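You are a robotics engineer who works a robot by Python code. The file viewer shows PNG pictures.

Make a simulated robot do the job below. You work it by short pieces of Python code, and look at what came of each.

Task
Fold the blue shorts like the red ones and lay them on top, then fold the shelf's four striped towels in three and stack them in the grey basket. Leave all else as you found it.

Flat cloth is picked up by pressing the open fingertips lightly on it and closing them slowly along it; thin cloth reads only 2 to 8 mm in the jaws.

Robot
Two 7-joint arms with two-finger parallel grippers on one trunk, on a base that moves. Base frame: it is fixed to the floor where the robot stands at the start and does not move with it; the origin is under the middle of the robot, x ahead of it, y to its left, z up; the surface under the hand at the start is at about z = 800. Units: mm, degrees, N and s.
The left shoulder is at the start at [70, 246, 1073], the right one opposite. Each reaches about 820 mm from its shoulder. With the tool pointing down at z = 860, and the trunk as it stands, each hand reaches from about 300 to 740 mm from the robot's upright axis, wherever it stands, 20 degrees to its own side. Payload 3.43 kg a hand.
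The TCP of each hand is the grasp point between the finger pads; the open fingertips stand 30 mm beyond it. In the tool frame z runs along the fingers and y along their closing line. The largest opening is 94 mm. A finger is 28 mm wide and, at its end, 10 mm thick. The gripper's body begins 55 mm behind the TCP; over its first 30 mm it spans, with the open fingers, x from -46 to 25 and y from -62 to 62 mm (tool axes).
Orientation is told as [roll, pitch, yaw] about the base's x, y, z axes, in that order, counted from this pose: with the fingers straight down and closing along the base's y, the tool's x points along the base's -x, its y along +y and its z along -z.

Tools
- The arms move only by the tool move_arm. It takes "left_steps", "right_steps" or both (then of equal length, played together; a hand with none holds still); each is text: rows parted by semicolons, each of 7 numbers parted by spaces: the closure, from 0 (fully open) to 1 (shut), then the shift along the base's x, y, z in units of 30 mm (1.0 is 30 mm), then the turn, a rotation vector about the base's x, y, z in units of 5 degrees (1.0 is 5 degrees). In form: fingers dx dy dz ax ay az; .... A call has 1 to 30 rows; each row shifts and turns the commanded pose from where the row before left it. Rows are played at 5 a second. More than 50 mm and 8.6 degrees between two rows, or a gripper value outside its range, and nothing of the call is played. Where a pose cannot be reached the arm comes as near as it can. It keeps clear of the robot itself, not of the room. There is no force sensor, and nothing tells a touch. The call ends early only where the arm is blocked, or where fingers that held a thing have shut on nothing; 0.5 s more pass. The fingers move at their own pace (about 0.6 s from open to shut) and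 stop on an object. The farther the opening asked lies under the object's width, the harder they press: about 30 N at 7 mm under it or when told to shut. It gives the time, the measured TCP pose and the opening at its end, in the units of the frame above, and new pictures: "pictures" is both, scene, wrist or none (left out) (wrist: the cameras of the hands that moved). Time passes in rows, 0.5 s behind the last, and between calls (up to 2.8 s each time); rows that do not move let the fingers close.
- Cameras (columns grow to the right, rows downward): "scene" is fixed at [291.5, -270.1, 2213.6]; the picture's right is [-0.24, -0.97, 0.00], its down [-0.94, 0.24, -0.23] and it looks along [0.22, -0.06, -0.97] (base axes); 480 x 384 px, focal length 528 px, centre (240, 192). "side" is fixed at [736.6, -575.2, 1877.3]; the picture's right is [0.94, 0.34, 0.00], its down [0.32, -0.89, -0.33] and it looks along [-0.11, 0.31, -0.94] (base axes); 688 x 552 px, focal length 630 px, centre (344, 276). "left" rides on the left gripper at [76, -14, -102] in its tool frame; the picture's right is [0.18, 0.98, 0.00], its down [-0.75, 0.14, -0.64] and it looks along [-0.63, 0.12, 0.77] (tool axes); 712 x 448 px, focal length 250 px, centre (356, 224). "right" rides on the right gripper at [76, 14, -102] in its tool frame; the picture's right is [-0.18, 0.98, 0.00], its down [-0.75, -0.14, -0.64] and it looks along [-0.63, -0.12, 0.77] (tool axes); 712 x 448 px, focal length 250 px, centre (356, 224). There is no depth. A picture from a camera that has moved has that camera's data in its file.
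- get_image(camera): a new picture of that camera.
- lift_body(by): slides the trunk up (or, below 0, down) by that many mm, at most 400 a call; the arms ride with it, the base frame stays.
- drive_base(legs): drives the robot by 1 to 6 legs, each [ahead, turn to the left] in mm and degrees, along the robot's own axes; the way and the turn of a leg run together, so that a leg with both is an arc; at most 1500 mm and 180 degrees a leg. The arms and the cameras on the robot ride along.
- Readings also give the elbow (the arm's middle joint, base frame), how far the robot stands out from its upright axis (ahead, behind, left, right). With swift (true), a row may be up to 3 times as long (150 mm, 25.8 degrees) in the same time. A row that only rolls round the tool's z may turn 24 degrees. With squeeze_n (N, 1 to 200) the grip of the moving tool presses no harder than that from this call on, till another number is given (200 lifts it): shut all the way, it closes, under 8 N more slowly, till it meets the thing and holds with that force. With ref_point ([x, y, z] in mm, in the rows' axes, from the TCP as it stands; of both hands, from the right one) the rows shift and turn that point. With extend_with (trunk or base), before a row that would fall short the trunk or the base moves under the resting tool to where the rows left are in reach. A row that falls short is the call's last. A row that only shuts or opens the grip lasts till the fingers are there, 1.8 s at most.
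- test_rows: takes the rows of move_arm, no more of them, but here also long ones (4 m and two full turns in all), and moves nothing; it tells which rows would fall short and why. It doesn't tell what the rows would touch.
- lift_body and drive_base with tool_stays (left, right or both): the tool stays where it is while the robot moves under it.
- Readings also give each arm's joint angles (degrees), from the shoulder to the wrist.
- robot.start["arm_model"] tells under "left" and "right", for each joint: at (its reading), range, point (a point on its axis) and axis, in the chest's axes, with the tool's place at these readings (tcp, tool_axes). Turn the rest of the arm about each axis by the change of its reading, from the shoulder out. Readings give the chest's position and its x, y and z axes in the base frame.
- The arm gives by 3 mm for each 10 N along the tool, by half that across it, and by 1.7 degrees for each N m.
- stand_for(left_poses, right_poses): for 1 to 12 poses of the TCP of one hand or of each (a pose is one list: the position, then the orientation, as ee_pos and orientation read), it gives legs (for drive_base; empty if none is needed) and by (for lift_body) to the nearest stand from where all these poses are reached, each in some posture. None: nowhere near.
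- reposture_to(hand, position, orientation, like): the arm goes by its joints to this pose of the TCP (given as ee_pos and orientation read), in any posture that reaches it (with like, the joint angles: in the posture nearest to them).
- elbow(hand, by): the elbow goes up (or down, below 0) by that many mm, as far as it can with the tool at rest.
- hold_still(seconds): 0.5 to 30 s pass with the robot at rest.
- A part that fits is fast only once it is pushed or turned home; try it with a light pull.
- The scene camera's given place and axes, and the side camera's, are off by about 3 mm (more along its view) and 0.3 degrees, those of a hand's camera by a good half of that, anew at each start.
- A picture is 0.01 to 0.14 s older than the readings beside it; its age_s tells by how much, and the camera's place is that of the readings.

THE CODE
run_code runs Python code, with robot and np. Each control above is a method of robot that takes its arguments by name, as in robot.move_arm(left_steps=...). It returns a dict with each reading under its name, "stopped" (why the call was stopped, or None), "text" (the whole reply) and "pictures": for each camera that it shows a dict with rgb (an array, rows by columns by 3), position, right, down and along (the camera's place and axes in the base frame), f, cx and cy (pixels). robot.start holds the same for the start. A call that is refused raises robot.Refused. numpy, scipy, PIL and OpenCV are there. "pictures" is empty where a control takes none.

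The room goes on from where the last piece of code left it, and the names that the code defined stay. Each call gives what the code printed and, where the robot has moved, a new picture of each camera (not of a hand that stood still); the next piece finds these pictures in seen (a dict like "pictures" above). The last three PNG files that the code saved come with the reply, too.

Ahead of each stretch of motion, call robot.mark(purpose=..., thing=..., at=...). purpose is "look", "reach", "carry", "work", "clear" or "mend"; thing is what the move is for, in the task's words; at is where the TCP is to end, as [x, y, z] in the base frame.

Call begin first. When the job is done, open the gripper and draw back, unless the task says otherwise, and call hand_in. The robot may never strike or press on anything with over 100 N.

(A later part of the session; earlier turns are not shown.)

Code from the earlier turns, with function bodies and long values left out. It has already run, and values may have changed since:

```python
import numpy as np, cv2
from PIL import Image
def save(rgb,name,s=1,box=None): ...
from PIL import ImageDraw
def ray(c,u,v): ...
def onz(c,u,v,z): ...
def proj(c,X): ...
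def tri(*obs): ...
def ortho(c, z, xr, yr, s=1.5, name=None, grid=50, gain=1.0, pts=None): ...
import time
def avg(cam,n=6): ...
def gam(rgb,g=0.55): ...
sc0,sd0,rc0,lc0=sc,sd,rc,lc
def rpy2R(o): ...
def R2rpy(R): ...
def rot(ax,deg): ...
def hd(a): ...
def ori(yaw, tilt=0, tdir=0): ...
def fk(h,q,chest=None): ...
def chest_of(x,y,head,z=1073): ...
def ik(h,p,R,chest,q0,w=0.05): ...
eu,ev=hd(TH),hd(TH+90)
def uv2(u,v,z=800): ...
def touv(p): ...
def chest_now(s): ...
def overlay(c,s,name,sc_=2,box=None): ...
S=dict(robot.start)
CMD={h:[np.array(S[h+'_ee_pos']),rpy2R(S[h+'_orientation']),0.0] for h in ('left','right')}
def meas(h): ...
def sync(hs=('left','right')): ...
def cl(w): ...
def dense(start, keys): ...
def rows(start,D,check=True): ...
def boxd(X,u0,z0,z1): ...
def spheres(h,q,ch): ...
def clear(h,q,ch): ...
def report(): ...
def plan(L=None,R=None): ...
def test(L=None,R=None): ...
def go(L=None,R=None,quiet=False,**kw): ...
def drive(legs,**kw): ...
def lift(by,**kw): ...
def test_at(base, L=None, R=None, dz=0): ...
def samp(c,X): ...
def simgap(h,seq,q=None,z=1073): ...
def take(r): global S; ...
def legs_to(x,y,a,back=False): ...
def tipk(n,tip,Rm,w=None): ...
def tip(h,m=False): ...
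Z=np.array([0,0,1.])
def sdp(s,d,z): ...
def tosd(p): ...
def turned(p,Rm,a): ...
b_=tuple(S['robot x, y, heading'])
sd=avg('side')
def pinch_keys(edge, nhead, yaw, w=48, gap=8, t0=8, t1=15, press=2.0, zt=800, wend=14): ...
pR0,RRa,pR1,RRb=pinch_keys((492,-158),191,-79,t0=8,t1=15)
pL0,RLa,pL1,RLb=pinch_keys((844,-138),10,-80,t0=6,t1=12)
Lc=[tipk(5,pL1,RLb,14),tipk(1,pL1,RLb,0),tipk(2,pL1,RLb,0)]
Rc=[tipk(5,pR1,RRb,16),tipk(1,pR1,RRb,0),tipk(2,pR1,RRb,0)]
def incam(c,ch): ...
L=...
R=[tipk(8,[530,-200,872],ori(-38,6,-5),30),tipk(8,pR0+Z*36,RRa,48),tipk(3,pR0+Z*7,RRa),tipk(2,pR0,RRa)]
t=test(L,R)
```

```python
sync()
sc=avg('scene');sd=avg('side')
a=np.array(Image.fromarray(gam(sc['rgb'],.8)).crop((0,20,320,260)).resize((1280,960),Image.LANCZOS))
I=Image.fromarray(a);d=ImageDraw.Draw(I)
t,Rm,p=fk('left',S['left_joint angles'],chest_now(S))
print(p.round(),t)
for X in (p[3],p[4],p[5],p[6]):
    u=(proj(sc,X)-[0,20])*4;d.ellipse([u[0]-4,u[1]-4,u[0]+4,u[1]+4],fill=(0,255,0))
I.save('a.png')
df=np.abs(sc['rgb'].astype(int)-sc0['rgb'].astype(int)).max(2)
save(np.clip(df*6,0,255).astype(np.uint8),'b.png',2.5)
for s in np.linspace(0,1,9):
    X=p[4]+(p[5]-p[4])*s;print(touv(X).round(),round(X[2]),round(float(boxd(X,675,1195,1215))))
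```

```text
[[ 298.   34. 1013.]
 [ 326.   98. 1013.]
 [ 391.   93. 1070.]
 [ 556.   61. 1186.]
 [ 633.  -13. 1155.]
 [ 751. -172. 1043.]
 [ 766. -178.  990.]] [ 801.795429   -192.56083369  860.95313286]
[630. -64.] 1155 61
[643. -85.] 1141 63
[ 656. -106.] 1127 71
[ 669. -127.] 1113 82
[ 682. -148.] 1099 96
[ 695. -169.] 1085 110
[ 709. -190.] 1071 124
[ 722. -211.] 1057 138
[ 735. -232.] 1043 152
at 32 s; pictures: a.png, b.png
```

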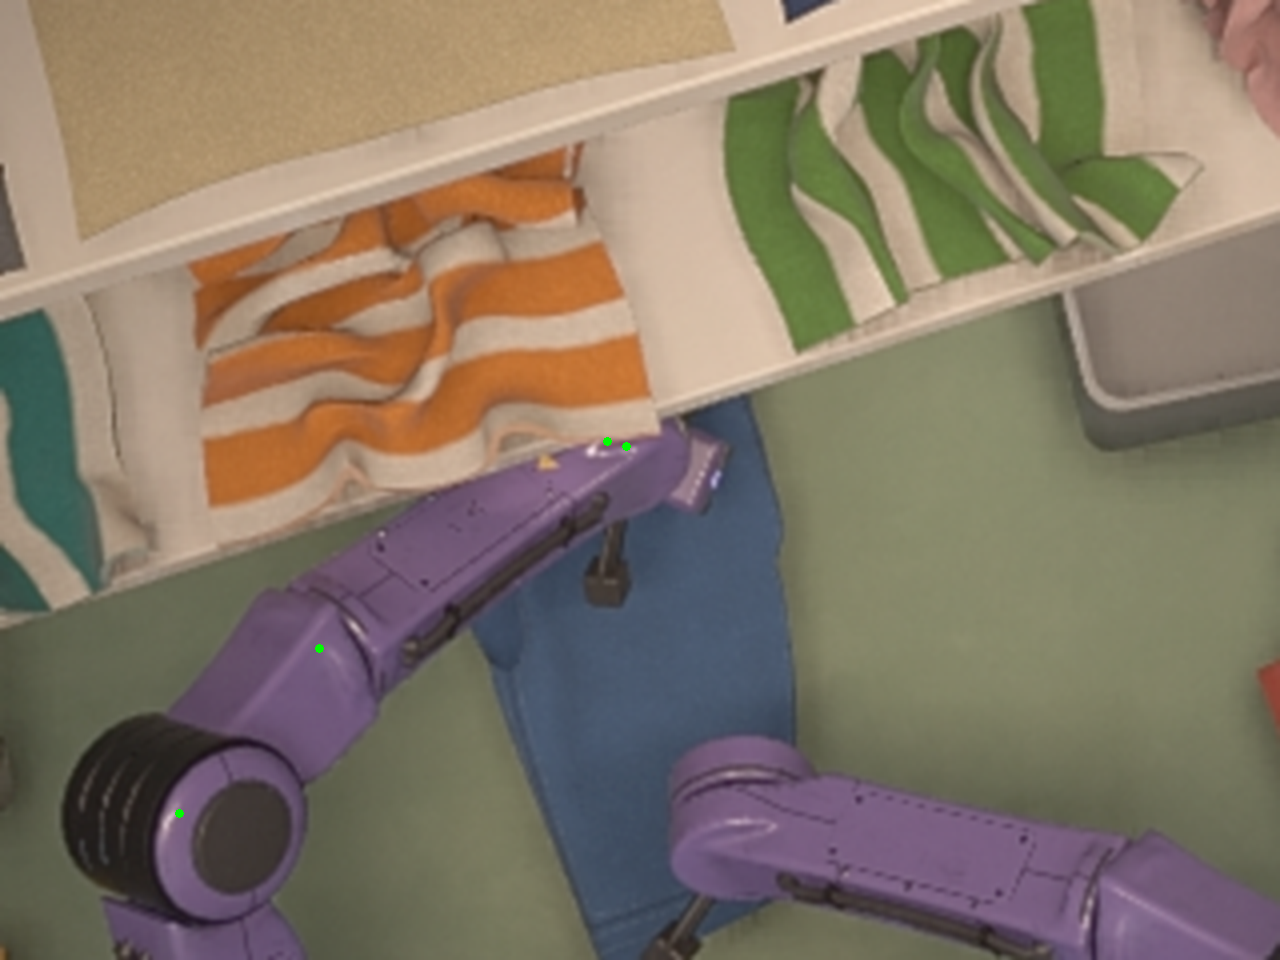

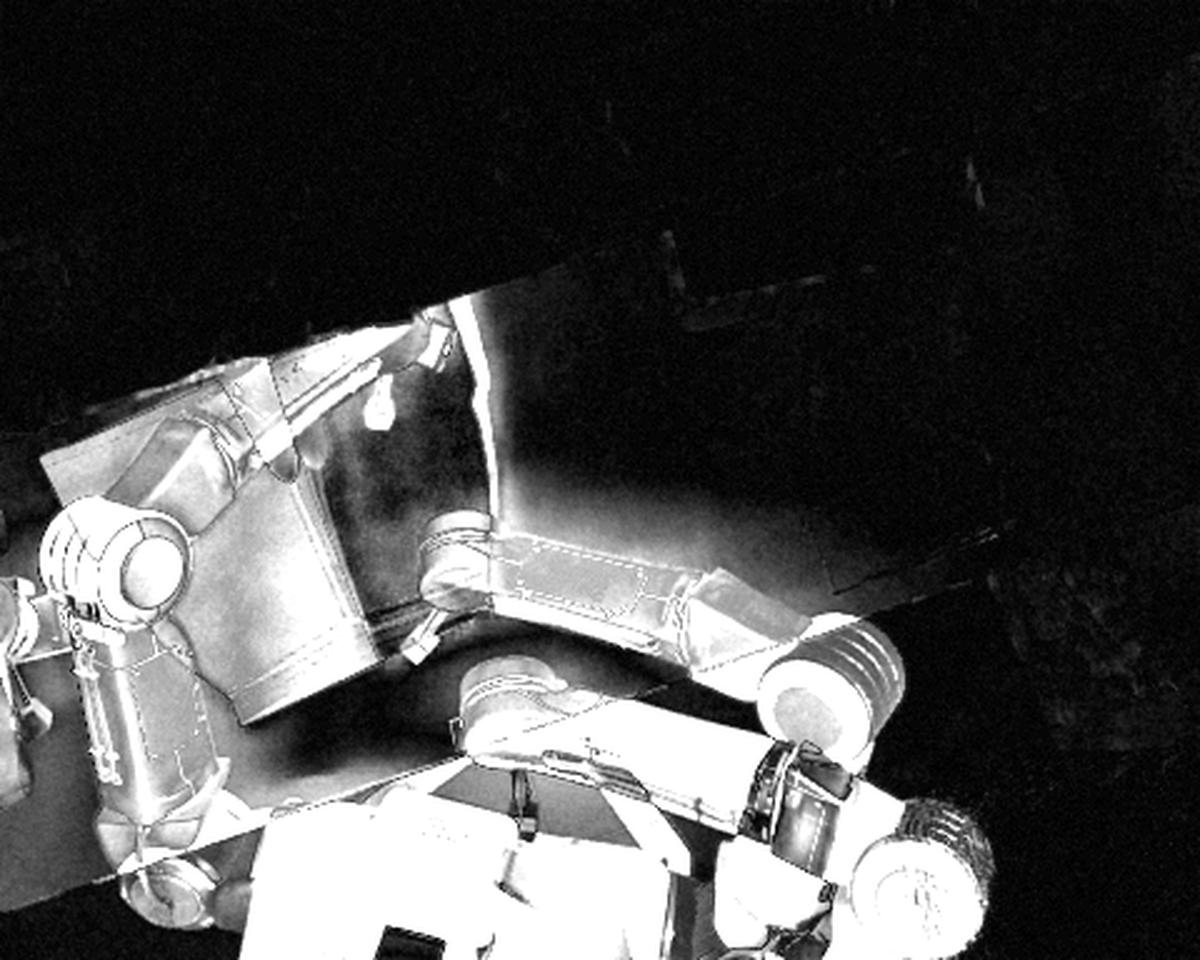

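```python
def spheres(h,q,ch):
    t,R,p=fk(h,q,ch);L=[(p[3],70),((p[3]+p[4])/2,56),(p[5],52),(p[6],45)]
    L+=[(p[4]+(p[5]-p[4])*s,45) for s in np.linspace(0,.9,8)]
    L+=[(t+R@np.array([76,14 if h=='right' else -14,-102]),25)]
    L+=[(t+R@np.array([-10,y,z]),38) for y in (-30,30) for z in (-90,-110)]
    return L
HYP=[(708,1118),(700,1138),(692,1158)]
def clear(h,q,ch):
    L=spheres(h,q,ch)
    return [round(float(min(boxd(X,u,a,a+20)-r for X,r in L))) for u,a in HYP]+[round(float(min(boxd(X,675,1483,1502)-r for X,r in L)))]
print(clear('left',S['left_joint angles'],chest_now(S)))
def simpath(h,K,step=2,base=None,z=None,show=True):
    D=dense(CMD[h],K);q=np.array(S[h+'_joint angles'],float);ch=chest_now(S);out=[]
    for i,(p,Rm,c) in enumerate(D):
        q,e,ea=ik(h,p,Rm,ch,q);g=clear(h,q,ch);out.append(g)
        if show and (i%step==step-1 or i==len(D)-1):
            _,_,pp=fk(h,q,ch);print(i+1,p.round(),'err %.0f %.0f'%(e,ea),'reach %.0f'%np.linalg.norm(pp[5]-pp[1]),'elbow',pp[3].round(),'gap',g,q.round().astype(int).tolist())
    print(h,'least gap',np.min(out,0));return q
L=[tipk(4,[755,-185,842],ori(-35,24,-15)),tipk(5,[660,-70,860],ori(-22,20,0)),tipk(8,[590,200,890],ori(-5,10,20))]
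simpath('left',L,1)
rc=avg('right')
ims=[ortho(c_,810,(440,640),(-260,-40),3,grid=20,gain=1.4) for c_ in (sc,rc)]
Image.fromarray(np.hstack([np.array(a) for a in ims])).save('c.png')
```

```text
[-13, -5, 3, 248]
1 [ 793. -191.  862.] err 0 0 reach 494 elbow [ 550.   61. 1195.] gap [-6, 1, 7, 243] [135, 14, 28, 87, -34, -52, 38]
2 [ 778. -189.  864.] err 0 0 reach 475 elbow [ 537.   61. 1209.] gap [5, 11, 16, 235] [138, 12, 26, 93, -36, -48, 42]
3 [ 760. -186.  867.] err 0 0 reach 453 elbow [ 520.   57. 1225.] gap [22, 27, 31, 229] [143, 10, 24, 99, -39, -43, 46]
4 [ 743. -182.  869.] err 0 0 reach 431 elbow [ 501.   52. 1240.] gap [41, 44, 47, 227] [147, 7, 22, 104, -42, -39, 51]
5 [ 725. -168.  873.] err 0 0 reach 412 elbow [ 487.   57. 1252.] gap [48, 55, 58, 226] [151, 7, 21, 109, -41, -39, 54]
6 [ 705. -147.  876.] err 0 0 reach 388 elbow [ 470.   67. 1264.] gap [58, 65, 69, 228] [156, 8, 20, 115, -40, -38, 56]
7 [ 684. -123.  880.] err 0 0 reach 362 elbow [ 451.   81. 1275.] gap [69, 74, 81, 232] [161, 9, 18, 121, -39, -38, 58]
8 [666. -96. 884.] err 0 0 reach 336 elbow [ 433.   98. 1283.] gap [80, 83, 89, 239] [166, 10, 16, 127, -39, -38, 59]
9 [650. -70. 888.] err 0 0 reach 314 elbow [ 420.  123. 1287.] gap [89, 90, 95, 245] [170, 13, 15, 131, -40, -41, 62]
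10 [639. -38. 892.] err 0 0 reach 294 elbow [ 453.  219. 1245.] gap [90, 91, 94, 245] [170, 36, 17, 135, -53, -60, 79]
11 [629.   0. 897.] err 0 0 reach 276 elbow [ 472.  308. 1151.] gap [91, 90, 93, 307] [170, 62, 21, 139, -57, -87, 90]
12 [619.  41. 902.] err 0 0 reach 261 elbow [ 467.  351. 1034.] gap [91, 89, 91, 360] [170, 87, 26, 142, -52, -118, 101]
13 [609.  83. 907.] err 1 0 reach 253 elbow [443. 360. 963.] gap [89, 87, 88, 354] [159, 103, 42, 144, -41, -141, 110]
14 [601. 122. 911.] err 2 0 reach 253 elbow [411. 366. 938.] gap [87, 83, 84, 348] [149, 110, 56, 144, -31, -153, 113]
15 [594. 156. 915.] err 0 0 reach 253 elbow [380. 371. 927.] gap [89, 85, 85, 345] [140, 116, 68, 144, -24, -159, 114]
16 [589. 182. 918.] err 0 0 reach 258 elbow [357. 373. 924.] gap [89, 85, 83, 341] [135, 120, 76, 143, -20, -163, 113]
17 [585. 198. 920.] err 0 0 reach 263 elbow [344. 375. 924.] gap [89, 84, 83, 339] [131, 122, 80, 142, -18, -164, 112]
left least gap [ -6   1   7 226]
at 32 s; pictures: c.png
```

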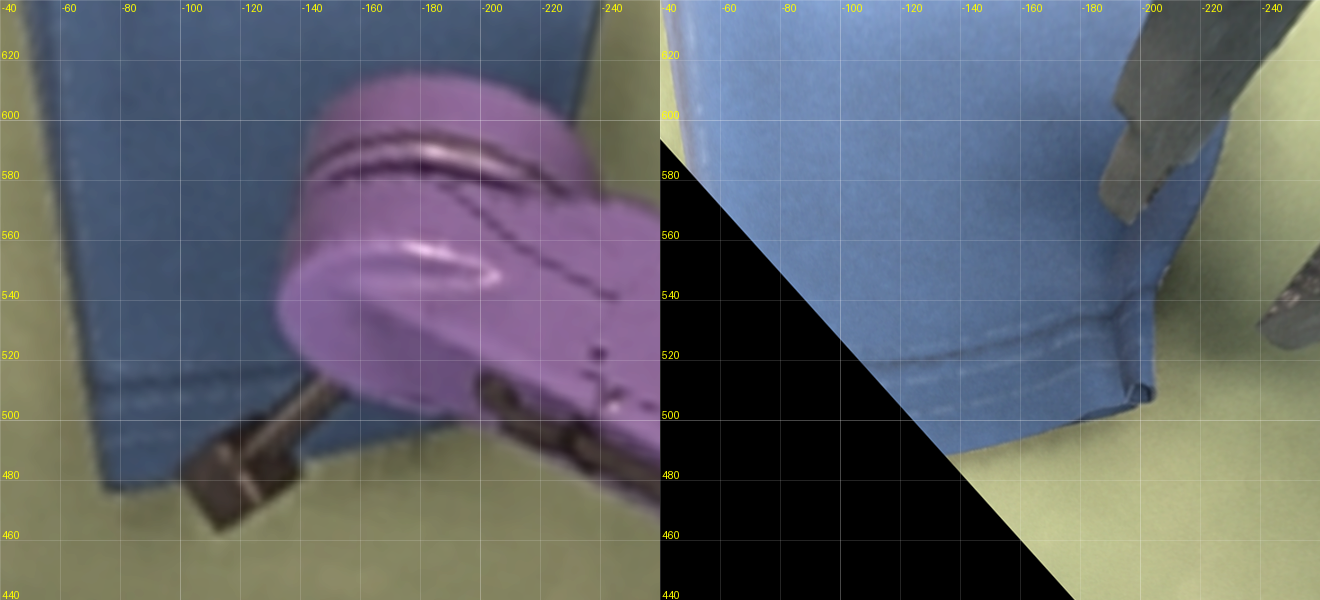

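```python
def go(L=None,R=None,quiet=False,**kw):
    D,n=plan(L,R);t0=time.time()
    for h in D: rows(CMD[h],D[h])
    for i in range(0,n,30):
        r=robot.move_arm(**{h+'_steps':rows(CMD[h],D[h][i:i+30]) for h in D},**kw)
        for h in D: CMD[h][:]=D[h][min(i+30,n)-1]
        take(r)
        if r['stopped'] or any('short' in a for a in r):
            report();sync();raise RuntimeError('stopped')
    if not quiet: report();print('  wall',round(time.time()-t0))
    return r
CMD['left'][2]=cl(S['left_opening']);CMD['right'][2]=cl(S['right_opening'])
pR0,RRa,pR1,RRb=pinch_keys((495,-164),191,-79,t0=8,t1=15)
L=[tipk(4,[755,-185,844],ori(-35,24,-15)),tipk(5,[675,-95,865],ori(-22,20,0))]
R=[tipk(9,pR0+Z*42,RRa,48)]
t=test(L,R);assert 'every row' in t['text']
robot.mark(purpose='mend',thing='left arm clear of the shelf',at=list(L[-1][1]))
r=go(L,R)
robot.mark(purpose='reach',thing='blue shorts',at=list(pR0+Z*30))
r=drive([[0,19]],tool_stays='right')
```

```text
test 9 rows: every row is in reach
t 34.6 base [165.1, -100.2, -23.2] chest z 1013.2 stopped None
  left [665.4, -94.4, 892.7] [7.7, -18.7, -23.4] open 36.4 err [ 0.7  0.6 -0.5] 0.3 elbow [431.0, 103.0, 1285.0] q [166, 11, 17, 126, -36, -42, 61] shelf gap [75, 77, 82, 239]
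  right [506.7, -161.1, 874.5] [7.8, 0.1, -79.0] open 46.3 err [0.1 0.6 0.3] 0.2 elbow [307.0, -390.0, 1243.0] q [146, -2, 60, 112, -28, -56, 154] shelf gap [196, 194, 193, 386]
  wall 1
t 38.4 base [165.4, -97.1, -4.1] chest z 1012.3 stopped None
  left [636.4, 68.2, 892.5] [7.7, -18.5, -4.0] open 36.4 err [0. 0. 0.] 0.0 elbow [350.0, 177.0, 1284.0] q [166, 10, 17, 126, -35, -42, 61] shelf gap [87, 88, 92, 296]
  right [506.9, -160.4, 874.3] [7.8, 0.0, -78.9] open 46.3 err [0. 0. 0.] 0.0 elbow [351.0, -398.0, 1267.0] q [156, 12, 48, 128, -30, -51, 163] shelf gap [196, 193, 193, 348]
  wall 2
at 38 s; pictures: scene, right, left, side
```

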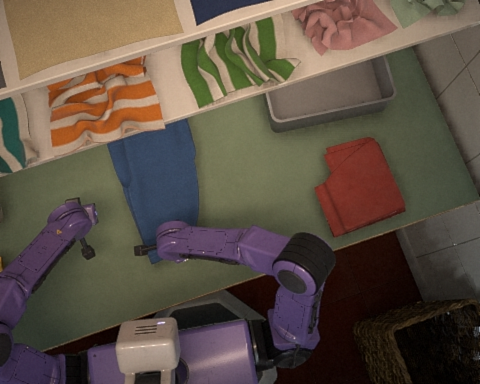

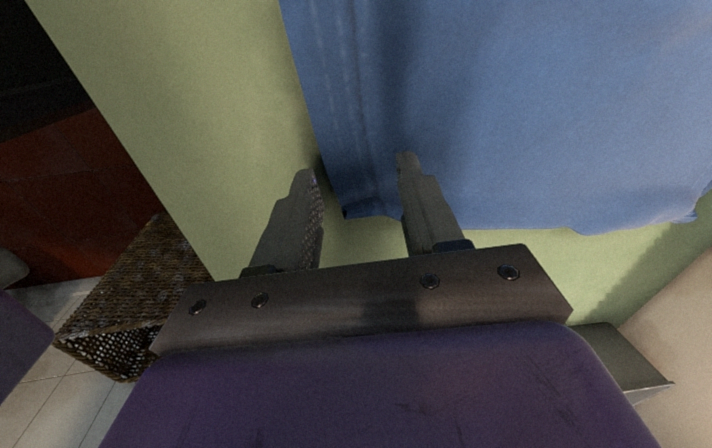

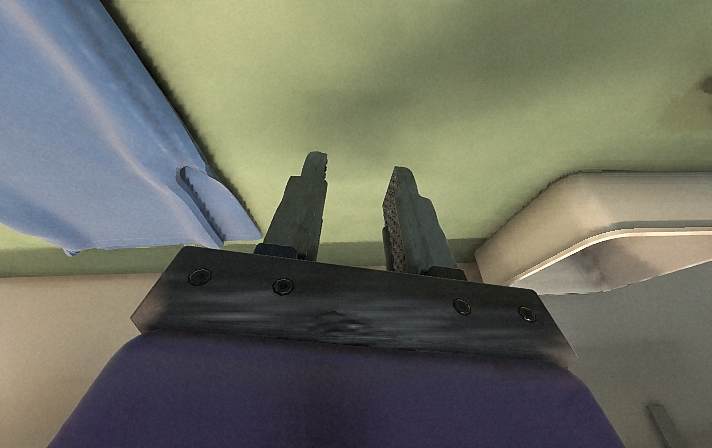

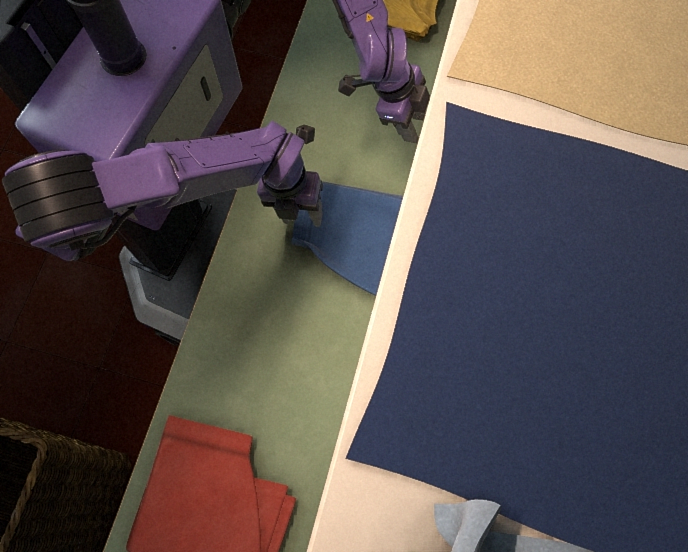

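```python
rc=seen['right']
for u,v in [(300,80),(318,140),(333,185)]: print([onz(rc,u,v,z).round(1) for z in (803,812)])
R=[tipk(4,pR0+Z*7,RRa,48),tipk(2,pR0,RRa)]
robot.mark(purpose='reach',thing='blue shorts',at=list(R[-1][1]))
r=go(None,R);print(tip('right',1))
```

```text
[array([ 483., -112.,  803.]), array([ 483.5, -110.6,  812. ])]
[array([ 490.6, -149. ,  803. ]), array([ 490.7, -145.8,  812. ])]
[array([ 499.2, -185.4,  803. ]), array([ 498.9, -180.4,  812. ])]
t 40.0 base [165.4, -97.1, -4.1] chest z 1012.2 stopped None
  left [635.9, 68.1, 892.9] [7.7, -18.5, -4.0] open 36.4 err [-0.5 -0.1  0.4] 0.0 elbow [350.0, 178.0, 1284.0] q [166, 11, 17, 126, -35, -42, 61] shelf gap [88, 88, 92, 297]
  right [506.5, -161.5, 834.5] [7.7, 0.1, -79.0] open 46.3 err [-0.1  0.2  2.3] 0.3 elbow [361.0, -365.0, 1265.0] q [154, 5, 44, 129, -33, -41, 160] shelf gap [208, 208, 211, 339]
  wall 2
[ 510.43583381 -160.68209251  804.77054929]
at 40 s; pictures: scene, right, side
```

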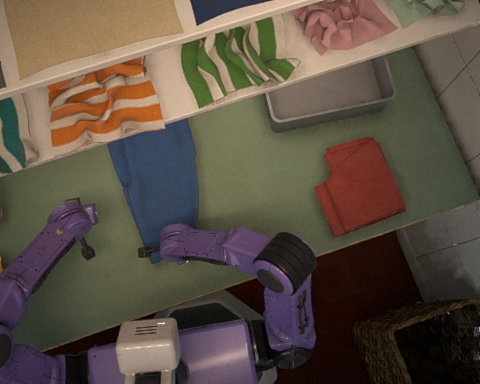

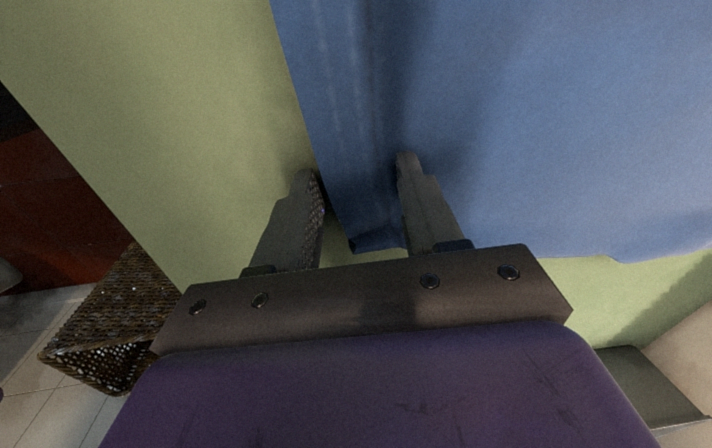

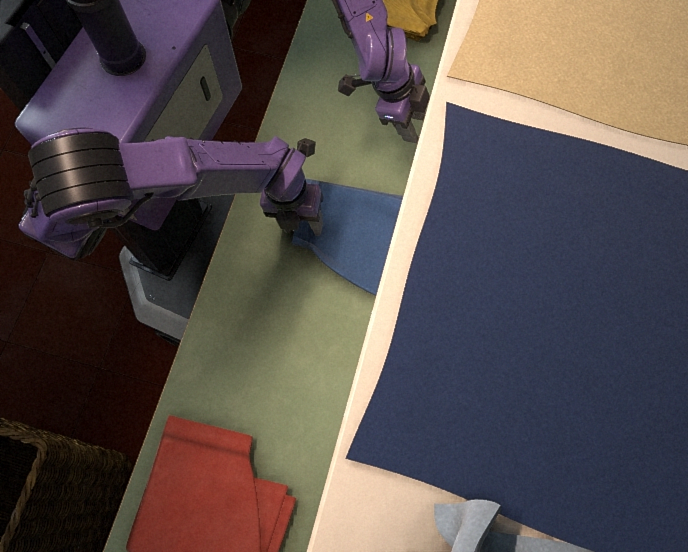

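```python
R=[tipk(6,pR1,RRb,17),tipk(1,pR1,RRb,0),tipk(2,pR1,RRb,0),tipk(5,pR1+[6,-4,62],ori(-75,10,15))]
test(None,R)
robot.mark(purpose='reach',thing='blue shorts',at=list(R[0][1]))
r=go(None,R)
```

```text
test 14 rows: every row is in reach
t 43.3 base [165.4, -97.1, -4.1] chest z 1012.0 stopped None
  left [636.4, 68.0, 892.6] [7.7, -18.5, -4.0] open 36.4 err [ 0.  -0.2  0.1] 0.0 elbow [350.0, 178.0, 1284.0] q [166, 11, 17, 126, -35, -42, 61] shelf gap [87, 88, 92, 296]
  right [525.8, -163.6, 895.1] [10.0, 0.2, -74.9] open 4.9 err [-0.6 -0.2  0.1] 0.2 elbow [339.0, -403.0, 1271.0] q [158, 13, 46, 126, -28, -52, 154] shelf gap [177, 176, 174, 351]
  wall 12
at 43 s; pictures: scene, right, side
```

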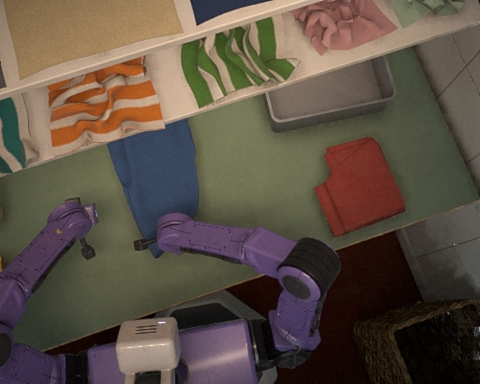

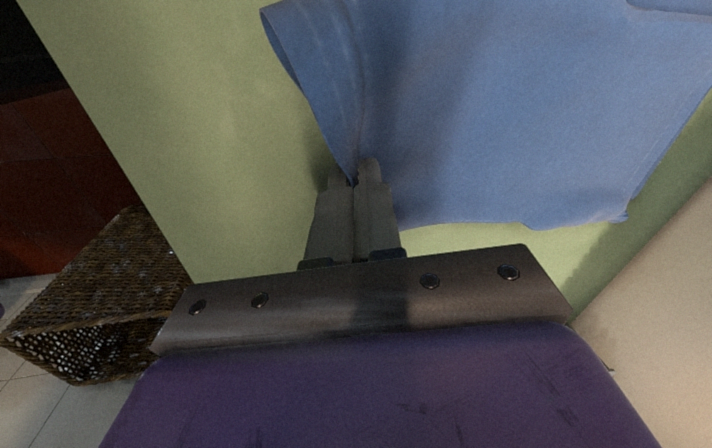

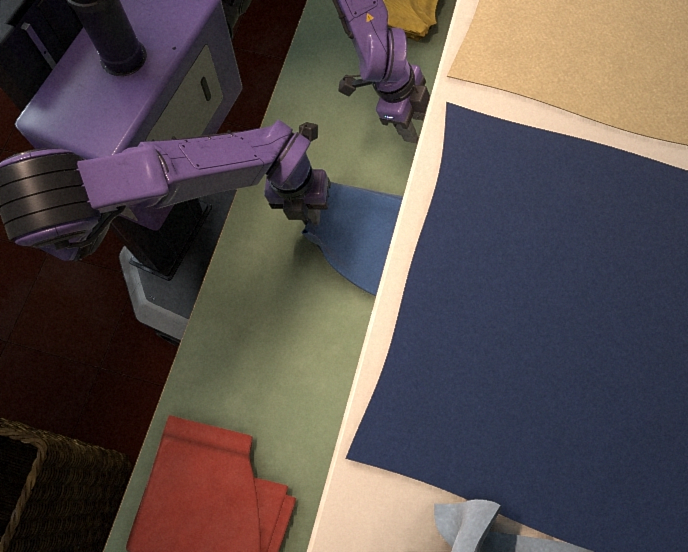

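```python
rc=avg('right');sd=avg('side')
save(gam(rc['rgb'],.6),'a.png',5,(230,0,470,250))
save(gam(sd['rgb'],.6),'b.png',7,(260,160,400,290))
save(gam(avg('left')['rgb'],.7),'c.png',3,(0,0,330,280))
```

```text
at 43 s; pictures: a.png, b.png, c.png
```

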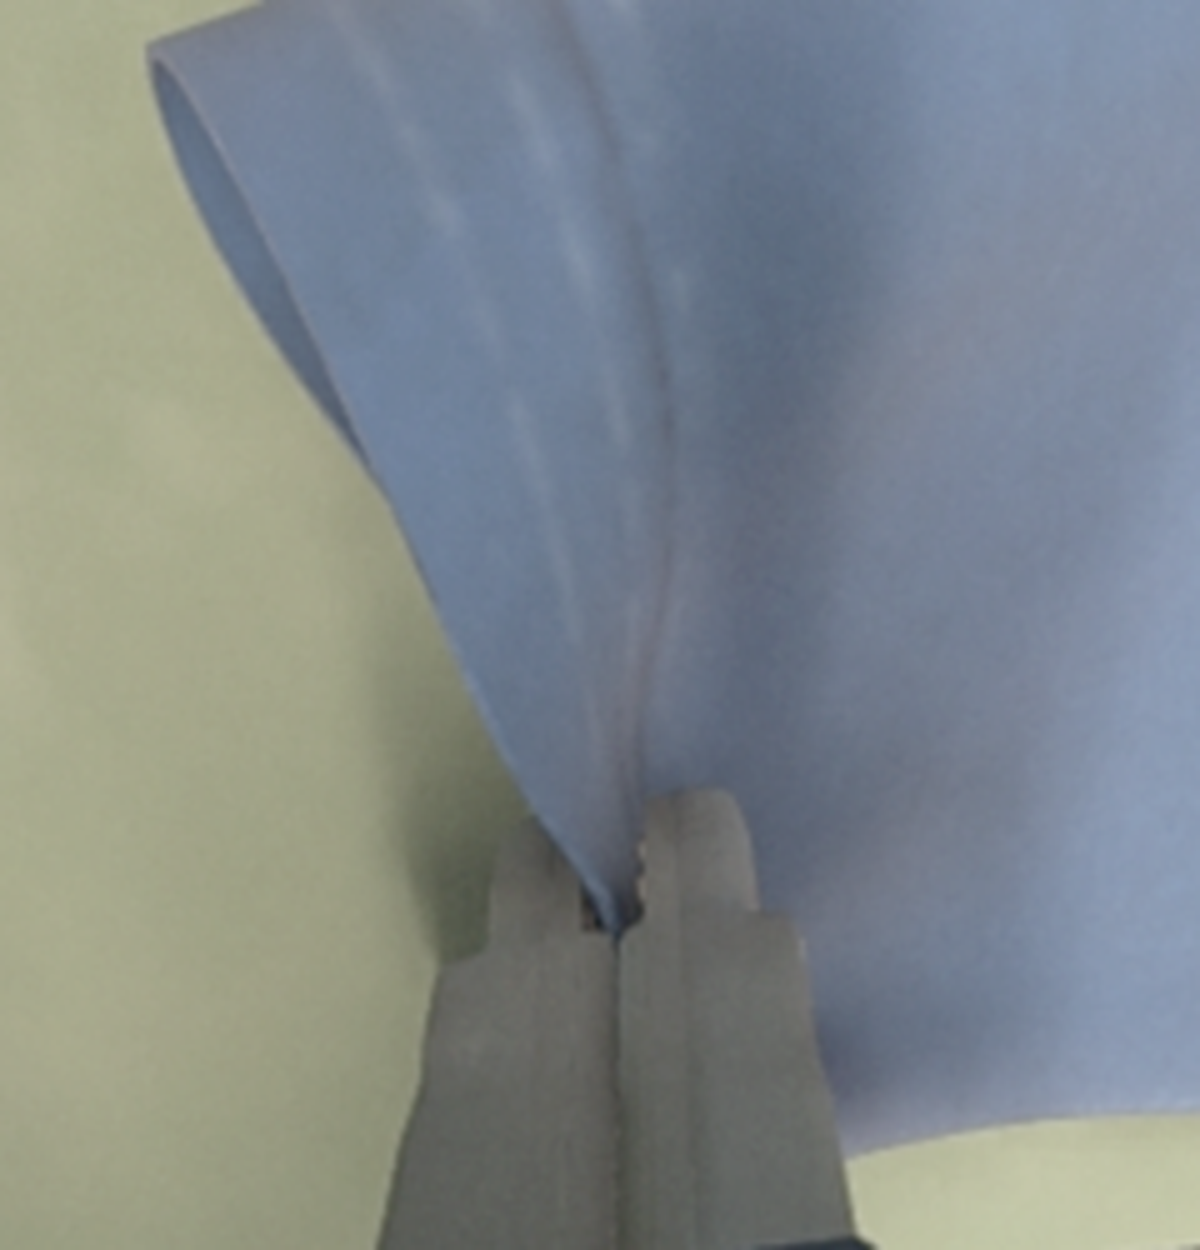

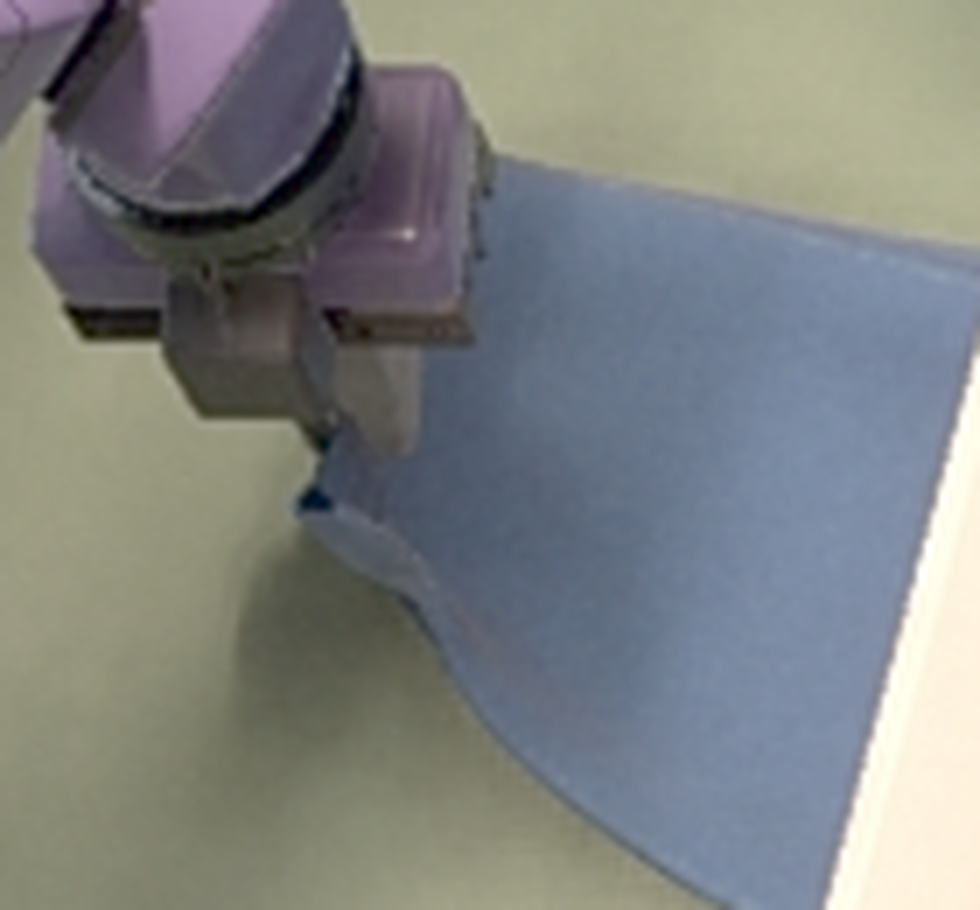

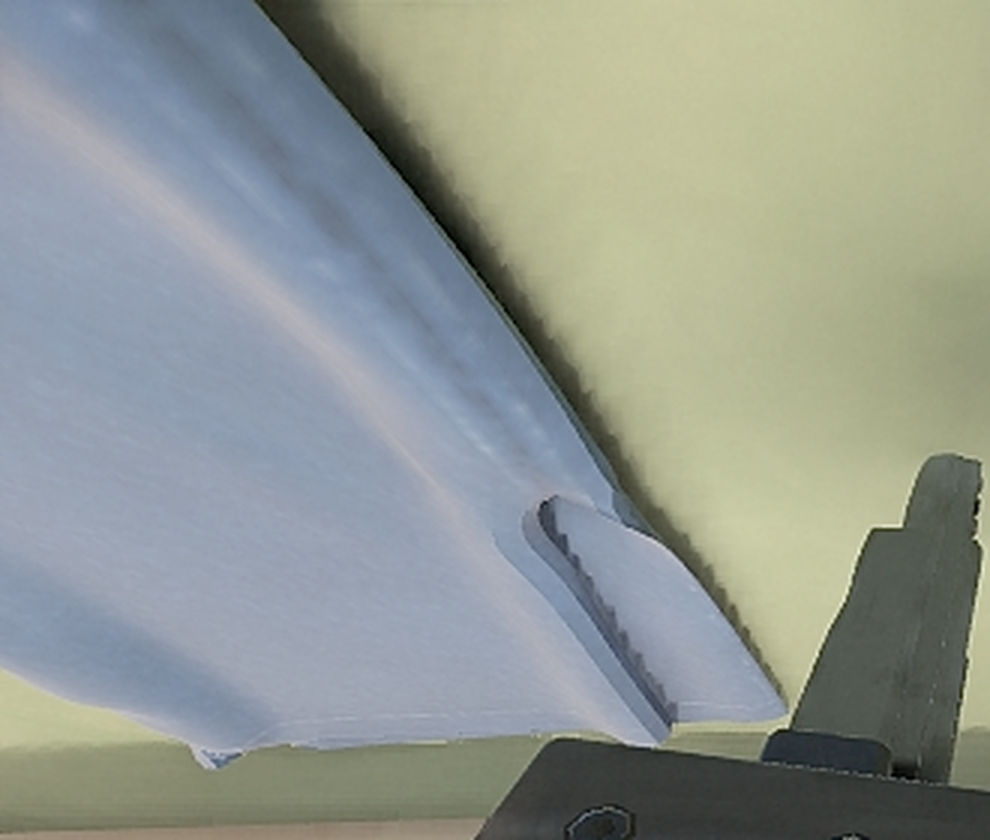

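```python
robot.mark(purpose='carry',thing='blue shorts',at=[530,-555,1225])
lift(190,tool_stays='left')
print(tip('right'))
R=[tipk(7,[545,-260,1175],ori(-45,6,-20)),tipk(9,[540,-470,1205],ori(-5,4,-80)),tipk(5,[535,-530,1200],ori(7,4,-83))]
test(None,R);simpath('right',R,3)
```

```text
! left hand out of reach, approached as far as the arm can row 1
t 46.0 base [165.4, -97.1, -4.1] chest z 1148.5 stopped None
  left [637.1, 67.8, 891.9] [7.6, -18.4, -4.0] open 36.4 err [0. 0. 0.] 0.0 elbow [426.0, 67.0, 1371.0] q [147, -11, 8, 124, -51, -10, 70] shelf gap [86, 87, 91, 199]
  right [526.1, -163.7, 1030.0] [10.0, 0.1, -74.9] open 4.9 err [0. 0. 0.] 0.0 elbow [341.0, -404.0, 1406.0] q [158, 13, 47, 126, -28, -52, 155] shelf gap [144, 136, 131, 269]
[ 531.11614413 -162.293132   1000.45581241]
test 21 rows: every row is in reach
3 [ 533. -193. 1098.] err 0 0 reach 354 elbow [ 319. -452. 1402.] gap [144, 132, 121, 220] [161, 23, 49, 122, -20, -71, 144]
6 [ 541. -242. 1187.] err 0 0 reach 396 elbow [ 296. -488. 1393.] gap [182, 163, 145, 153] [164, 31, 51, 113, -9, -96, 130]
9 [ 542. -302. 1215.] err 0 0 reach 406 elbow [ 285. -525. 1372.] gap [202, 183, 164, 139] [165, 40, 50, 111, -6, -109, 117]
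12 [ 541. -378. 1226.] err 0 0 reach 414 elbow [ 270. -564. 1340.] gap [216, 196, 177, 135] [166, 50, 47, 109, -5, -123, 104]
15 [ 540. -449. 1234.] err 0 0 reach 430 elbow [ 259. -589. 1312.] gap [227, 207, 188, 134] [167, 58, 45, 105, -3, -137, 92]
18 [ 538. -498. 1233.] err 0 0 reach 441 elbow [ 251. -603. 1290.] gap [234, 215, 196, 138] [168, 63, 43, 102, -2, -146, 83]
21 [ 535. -528. 1230.] err 0 0 reach 447 elbow [ 246. -612. 1275.] gap [238, 219, 200, 144] [169, 67, 43, 100, -1, -151, 78]
right least gap [141 131 121 134]
at 46 s; pictures: scene, right, side
```

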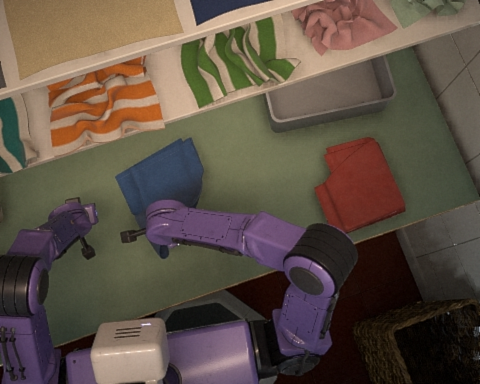

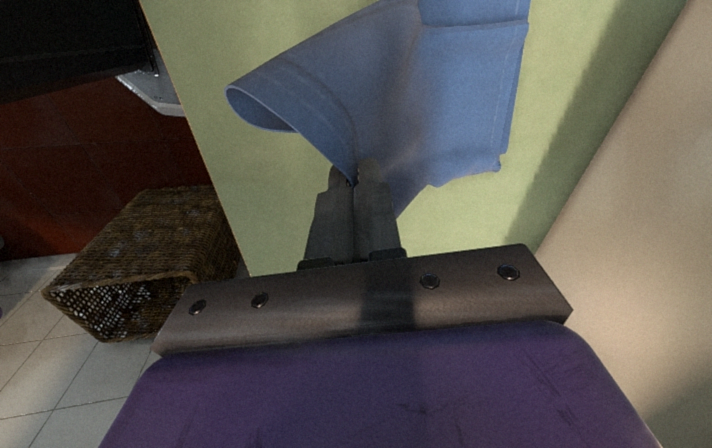

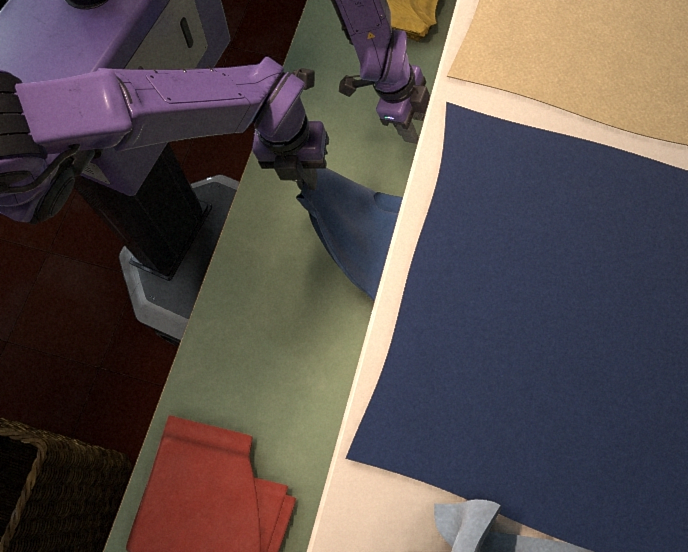

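```python
R=[tipk(7,[550,-240,1160],ori(-50,8,-10)),tipk(9,[540,-440,1200],ori(-10,10,-50)),tipk(6,[535,-530,1198],ori(6,10,-70))]
t=test(None,R);assert 'every row' in t['text']
r=go(None,R)
```

```text
test 22 rows: every row is in reach
t 51.0 base [165.4, -97.1, -4.1] chest z 1148.0 stopped None
  left [636.6, 67.7, 892.4] [7.7, -18.4, -4.0] open 36.4 err [-0.5 -0.1  0.5] 0.1 elbow [425.0, 68.0, 1371.0] q [147, -11, 8, 125, -51, -10, 70] shelf gap [87, 88, 92, 200]
  right [532.7, -526.1, 1227.7] [-9.7, -2.4, 6.1] open 4.9 err [-0.5 -1.   0.2] 0.1 elbow [251.0, -618.0, 1259.0] q [163, 70, 52, 105, -2, -158, 88] shelf gap [238, 219, 201, 155]
  wall 21
at 51 s; pictures: scene, right, side
```

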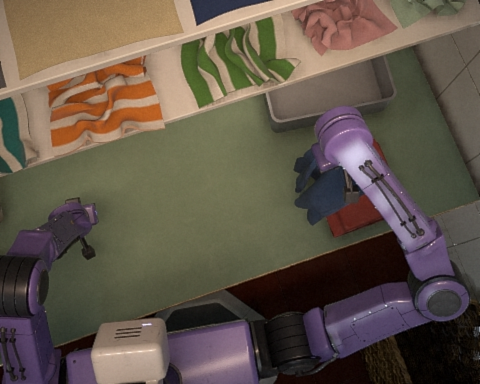

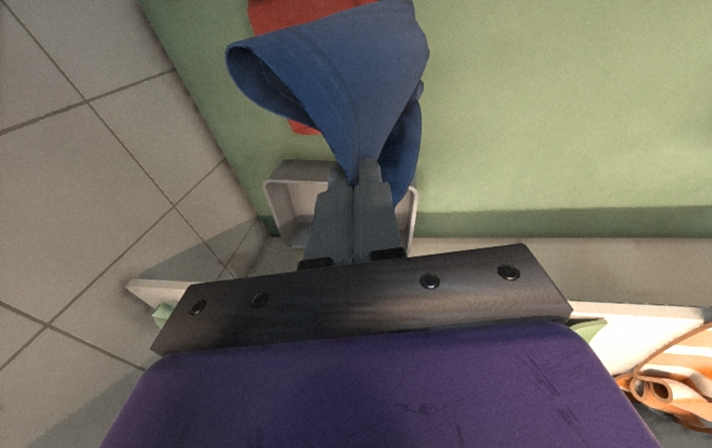

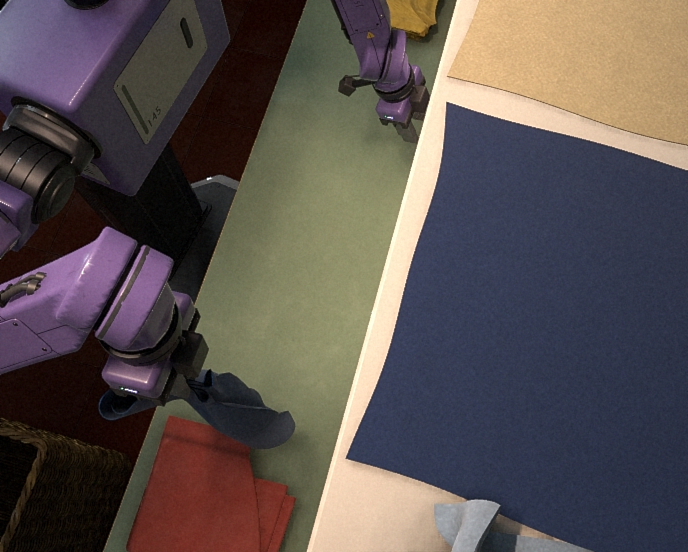

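```python
rc=avg('right');sd=avg('side');sc=avg('scene')
save(rc['rgb'],'a.png',2.2)
save(gam(sd['rgb'],.55),'b.png',5,(80,330,330,530))
save(gam(sc['rgb'],.55),'c.png',7,(270,100,430,250))
rcS=rc
```

```text
at 55 s; pictures: a.png, b.png, c.png
```

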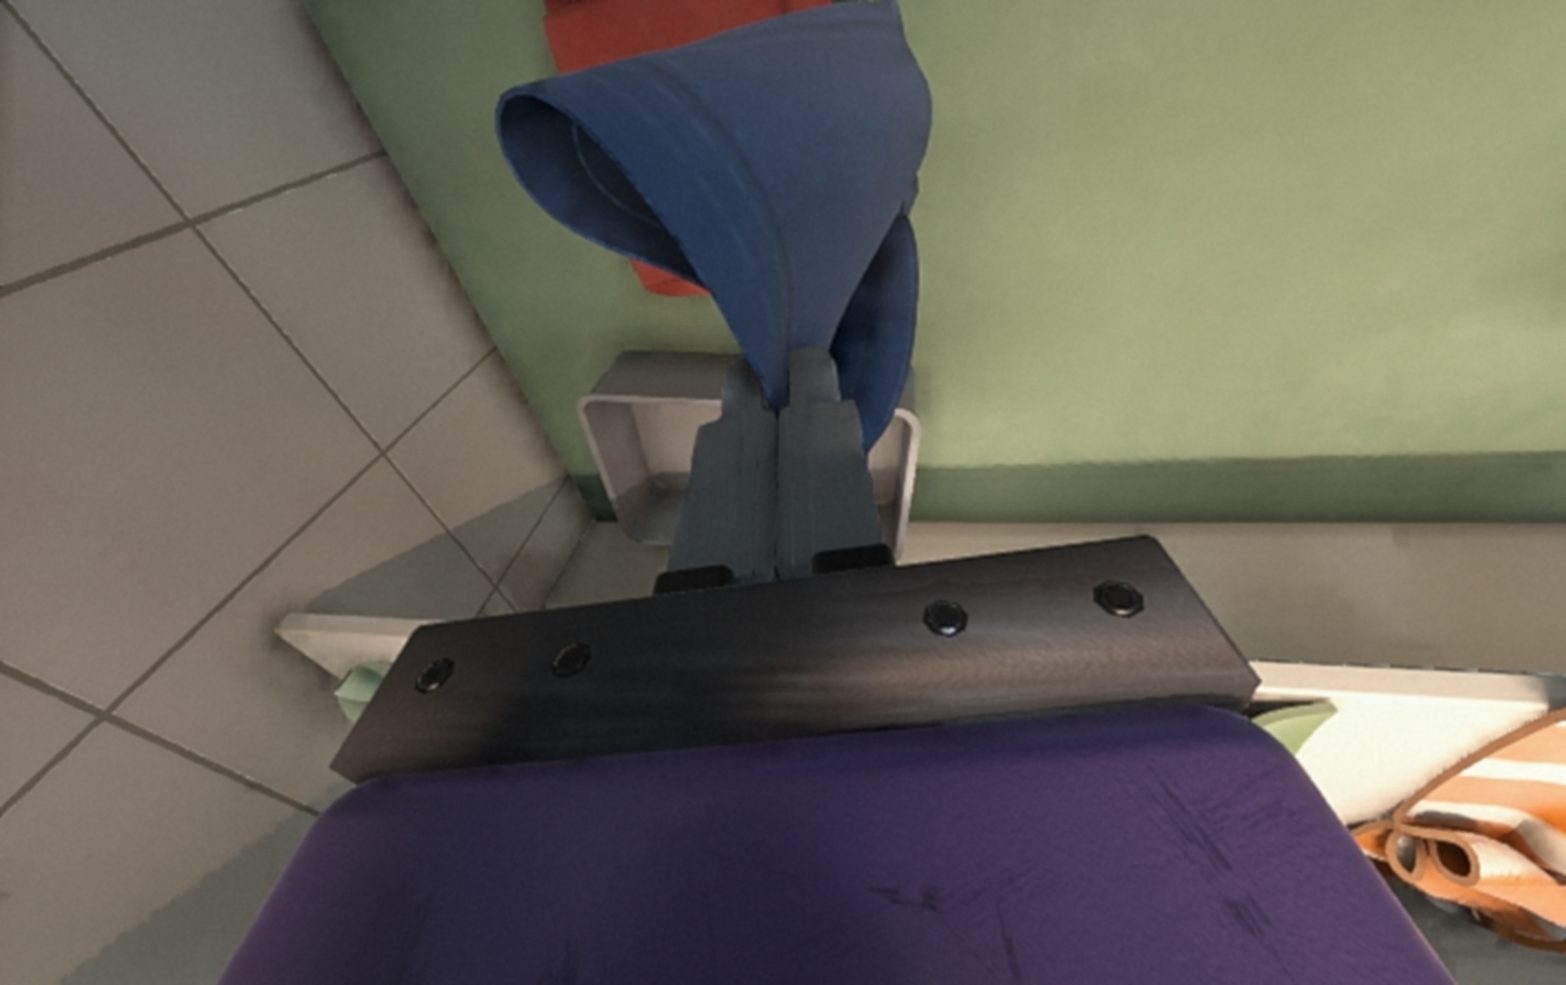

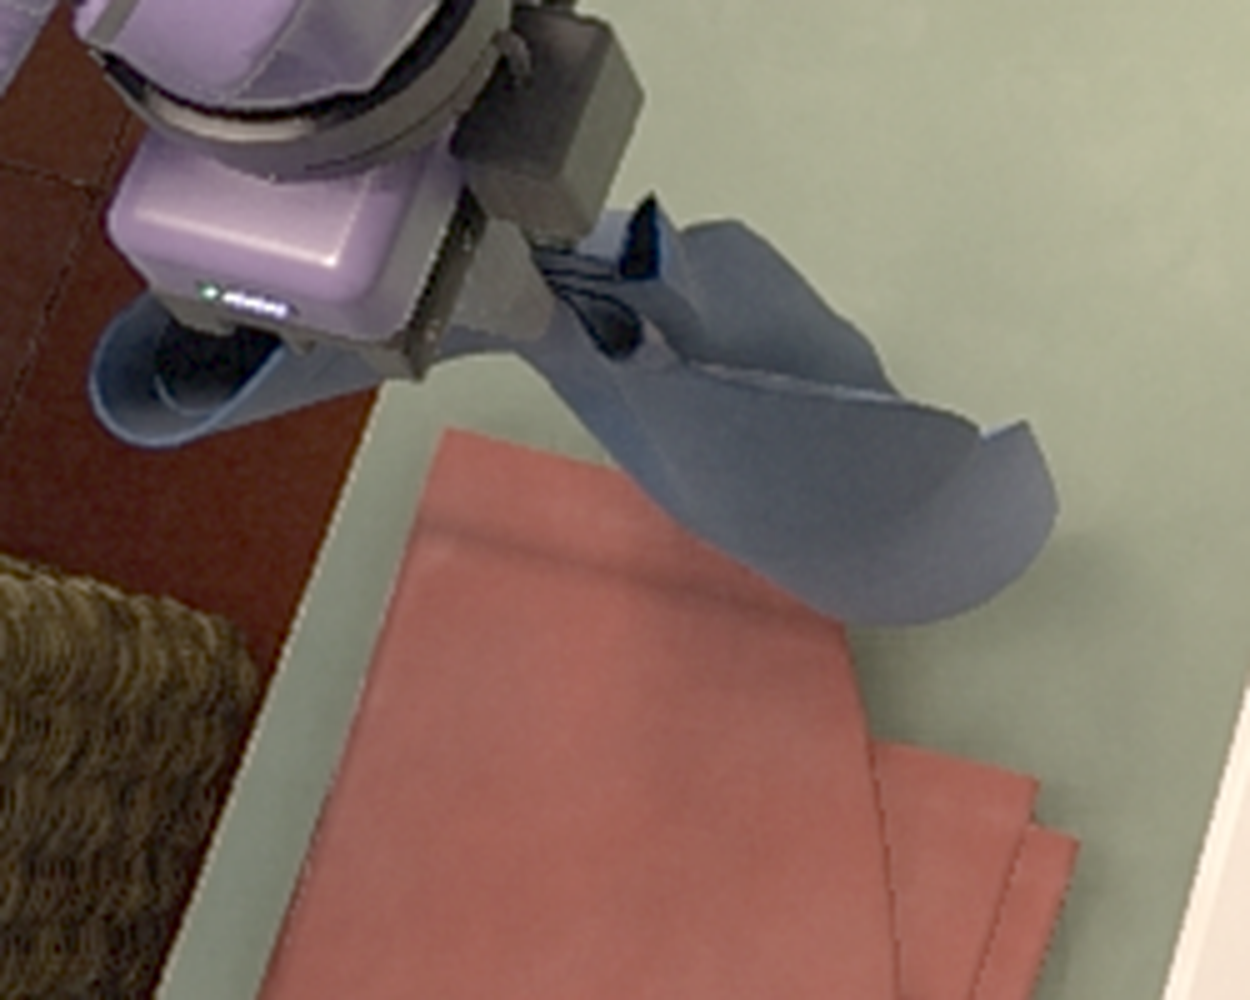

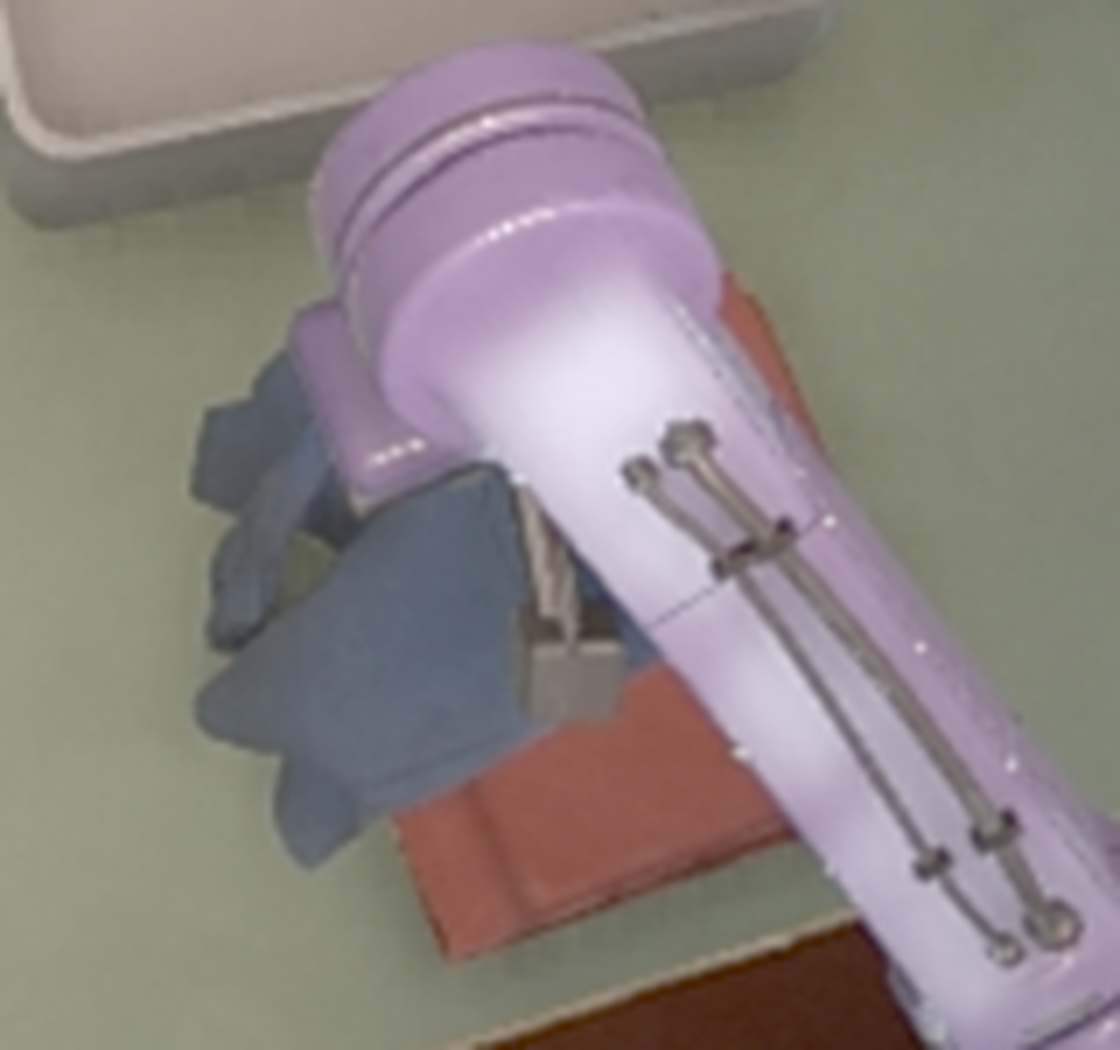

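```python
k=2.2
def edge_hit(c,u,v,u1200):
    # meet the ray with the plane through the scene camera and the board's edge
    p,d=ray(c,u,v);uc=268.64;zc=2213.6;m=(u1200-uc)/(zc-1200)
    s=(uc+m*(zc-p[2])-p@eu)/(d@eu+m*d[2]);X=p+s*d;return np.r_[touv(X),X[2]].round(1)
print('bottom edge',[edge_hit(rcS,u/k,v/k,675.5) for u,v in [(290,613),(415,620),(1255,661),(1530,675)]])
print('top edge',[edge_hit(rcS,u/k,v/k,681.5) for u,v in [(276,630),(405,636),(1265,688),(1535,702)]])
print('green corner',tri((rcS,1336/k,704/k),(sc0,597/3,322/3)))
print('basket rim near right',tri((rcS,582/k,398/k),(sc0,1183/3,292/3)),'near left',tri((rcS,917/k,415/k),(sc0,822/3,365/3)))
print('rim z900',[onz(rcS,u/k,v/k,900).round() for u,v in [(580,400),(700,400),(628,538),(670,544),(920,425),(903,550)]])
print('floor',[onz(rcS,u/k,v/k,803).round() for u,v in [(647,472),(685,473),(612,402)]])
print('table back',[touv(onz(rcS,u/k,v/k,800)).round() for u,v in [(595,520),(1000,522),(1560,522)]])
```

```text
bottom edge [array([  696.4, -1007.9,  1147.8]), array([ 696.2, -888.9, 1148.5]), array([ 696.7, -370.2, 1147.1]), array([ 696.7, -261.9, 1147.3])]
top edge [array([  696.6, -1006.3,  1162.8]), array([ 697.4, -888.8, 1161. ]), array([ 697.1, -371.4, 1161.6]), array([ 697.7, -267.7, 1160.2])]
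green corner (array([ 726.6, -287.9, 1167.4]), [2.6, 2.6])
basket rim near right (array([ 745.3, -808.5,  893.5]), [1.4, 1.4]) near left (array([ 750.6, -475.7,  905.4]), [1.3, 1.3])
rim z900 [array([ 744., -806.,  900.]), array([ 741., -679.,  900.]), array([ 953., -817.,  900.]), array([ 959., -762.,  900.]), array([ 765., -471.,  900.]), array([ 942., -476.,  900.])]
floor [array([ 927., -819.,  803.]), array([ 925., -764.,  803.]), array([ 813., -833.,  803.])]
table back [array([  955., -1015.]), array([ 959., -429.]), array([958., 129.])]
at 55 s; pictures: none, as the robot has not moved
```

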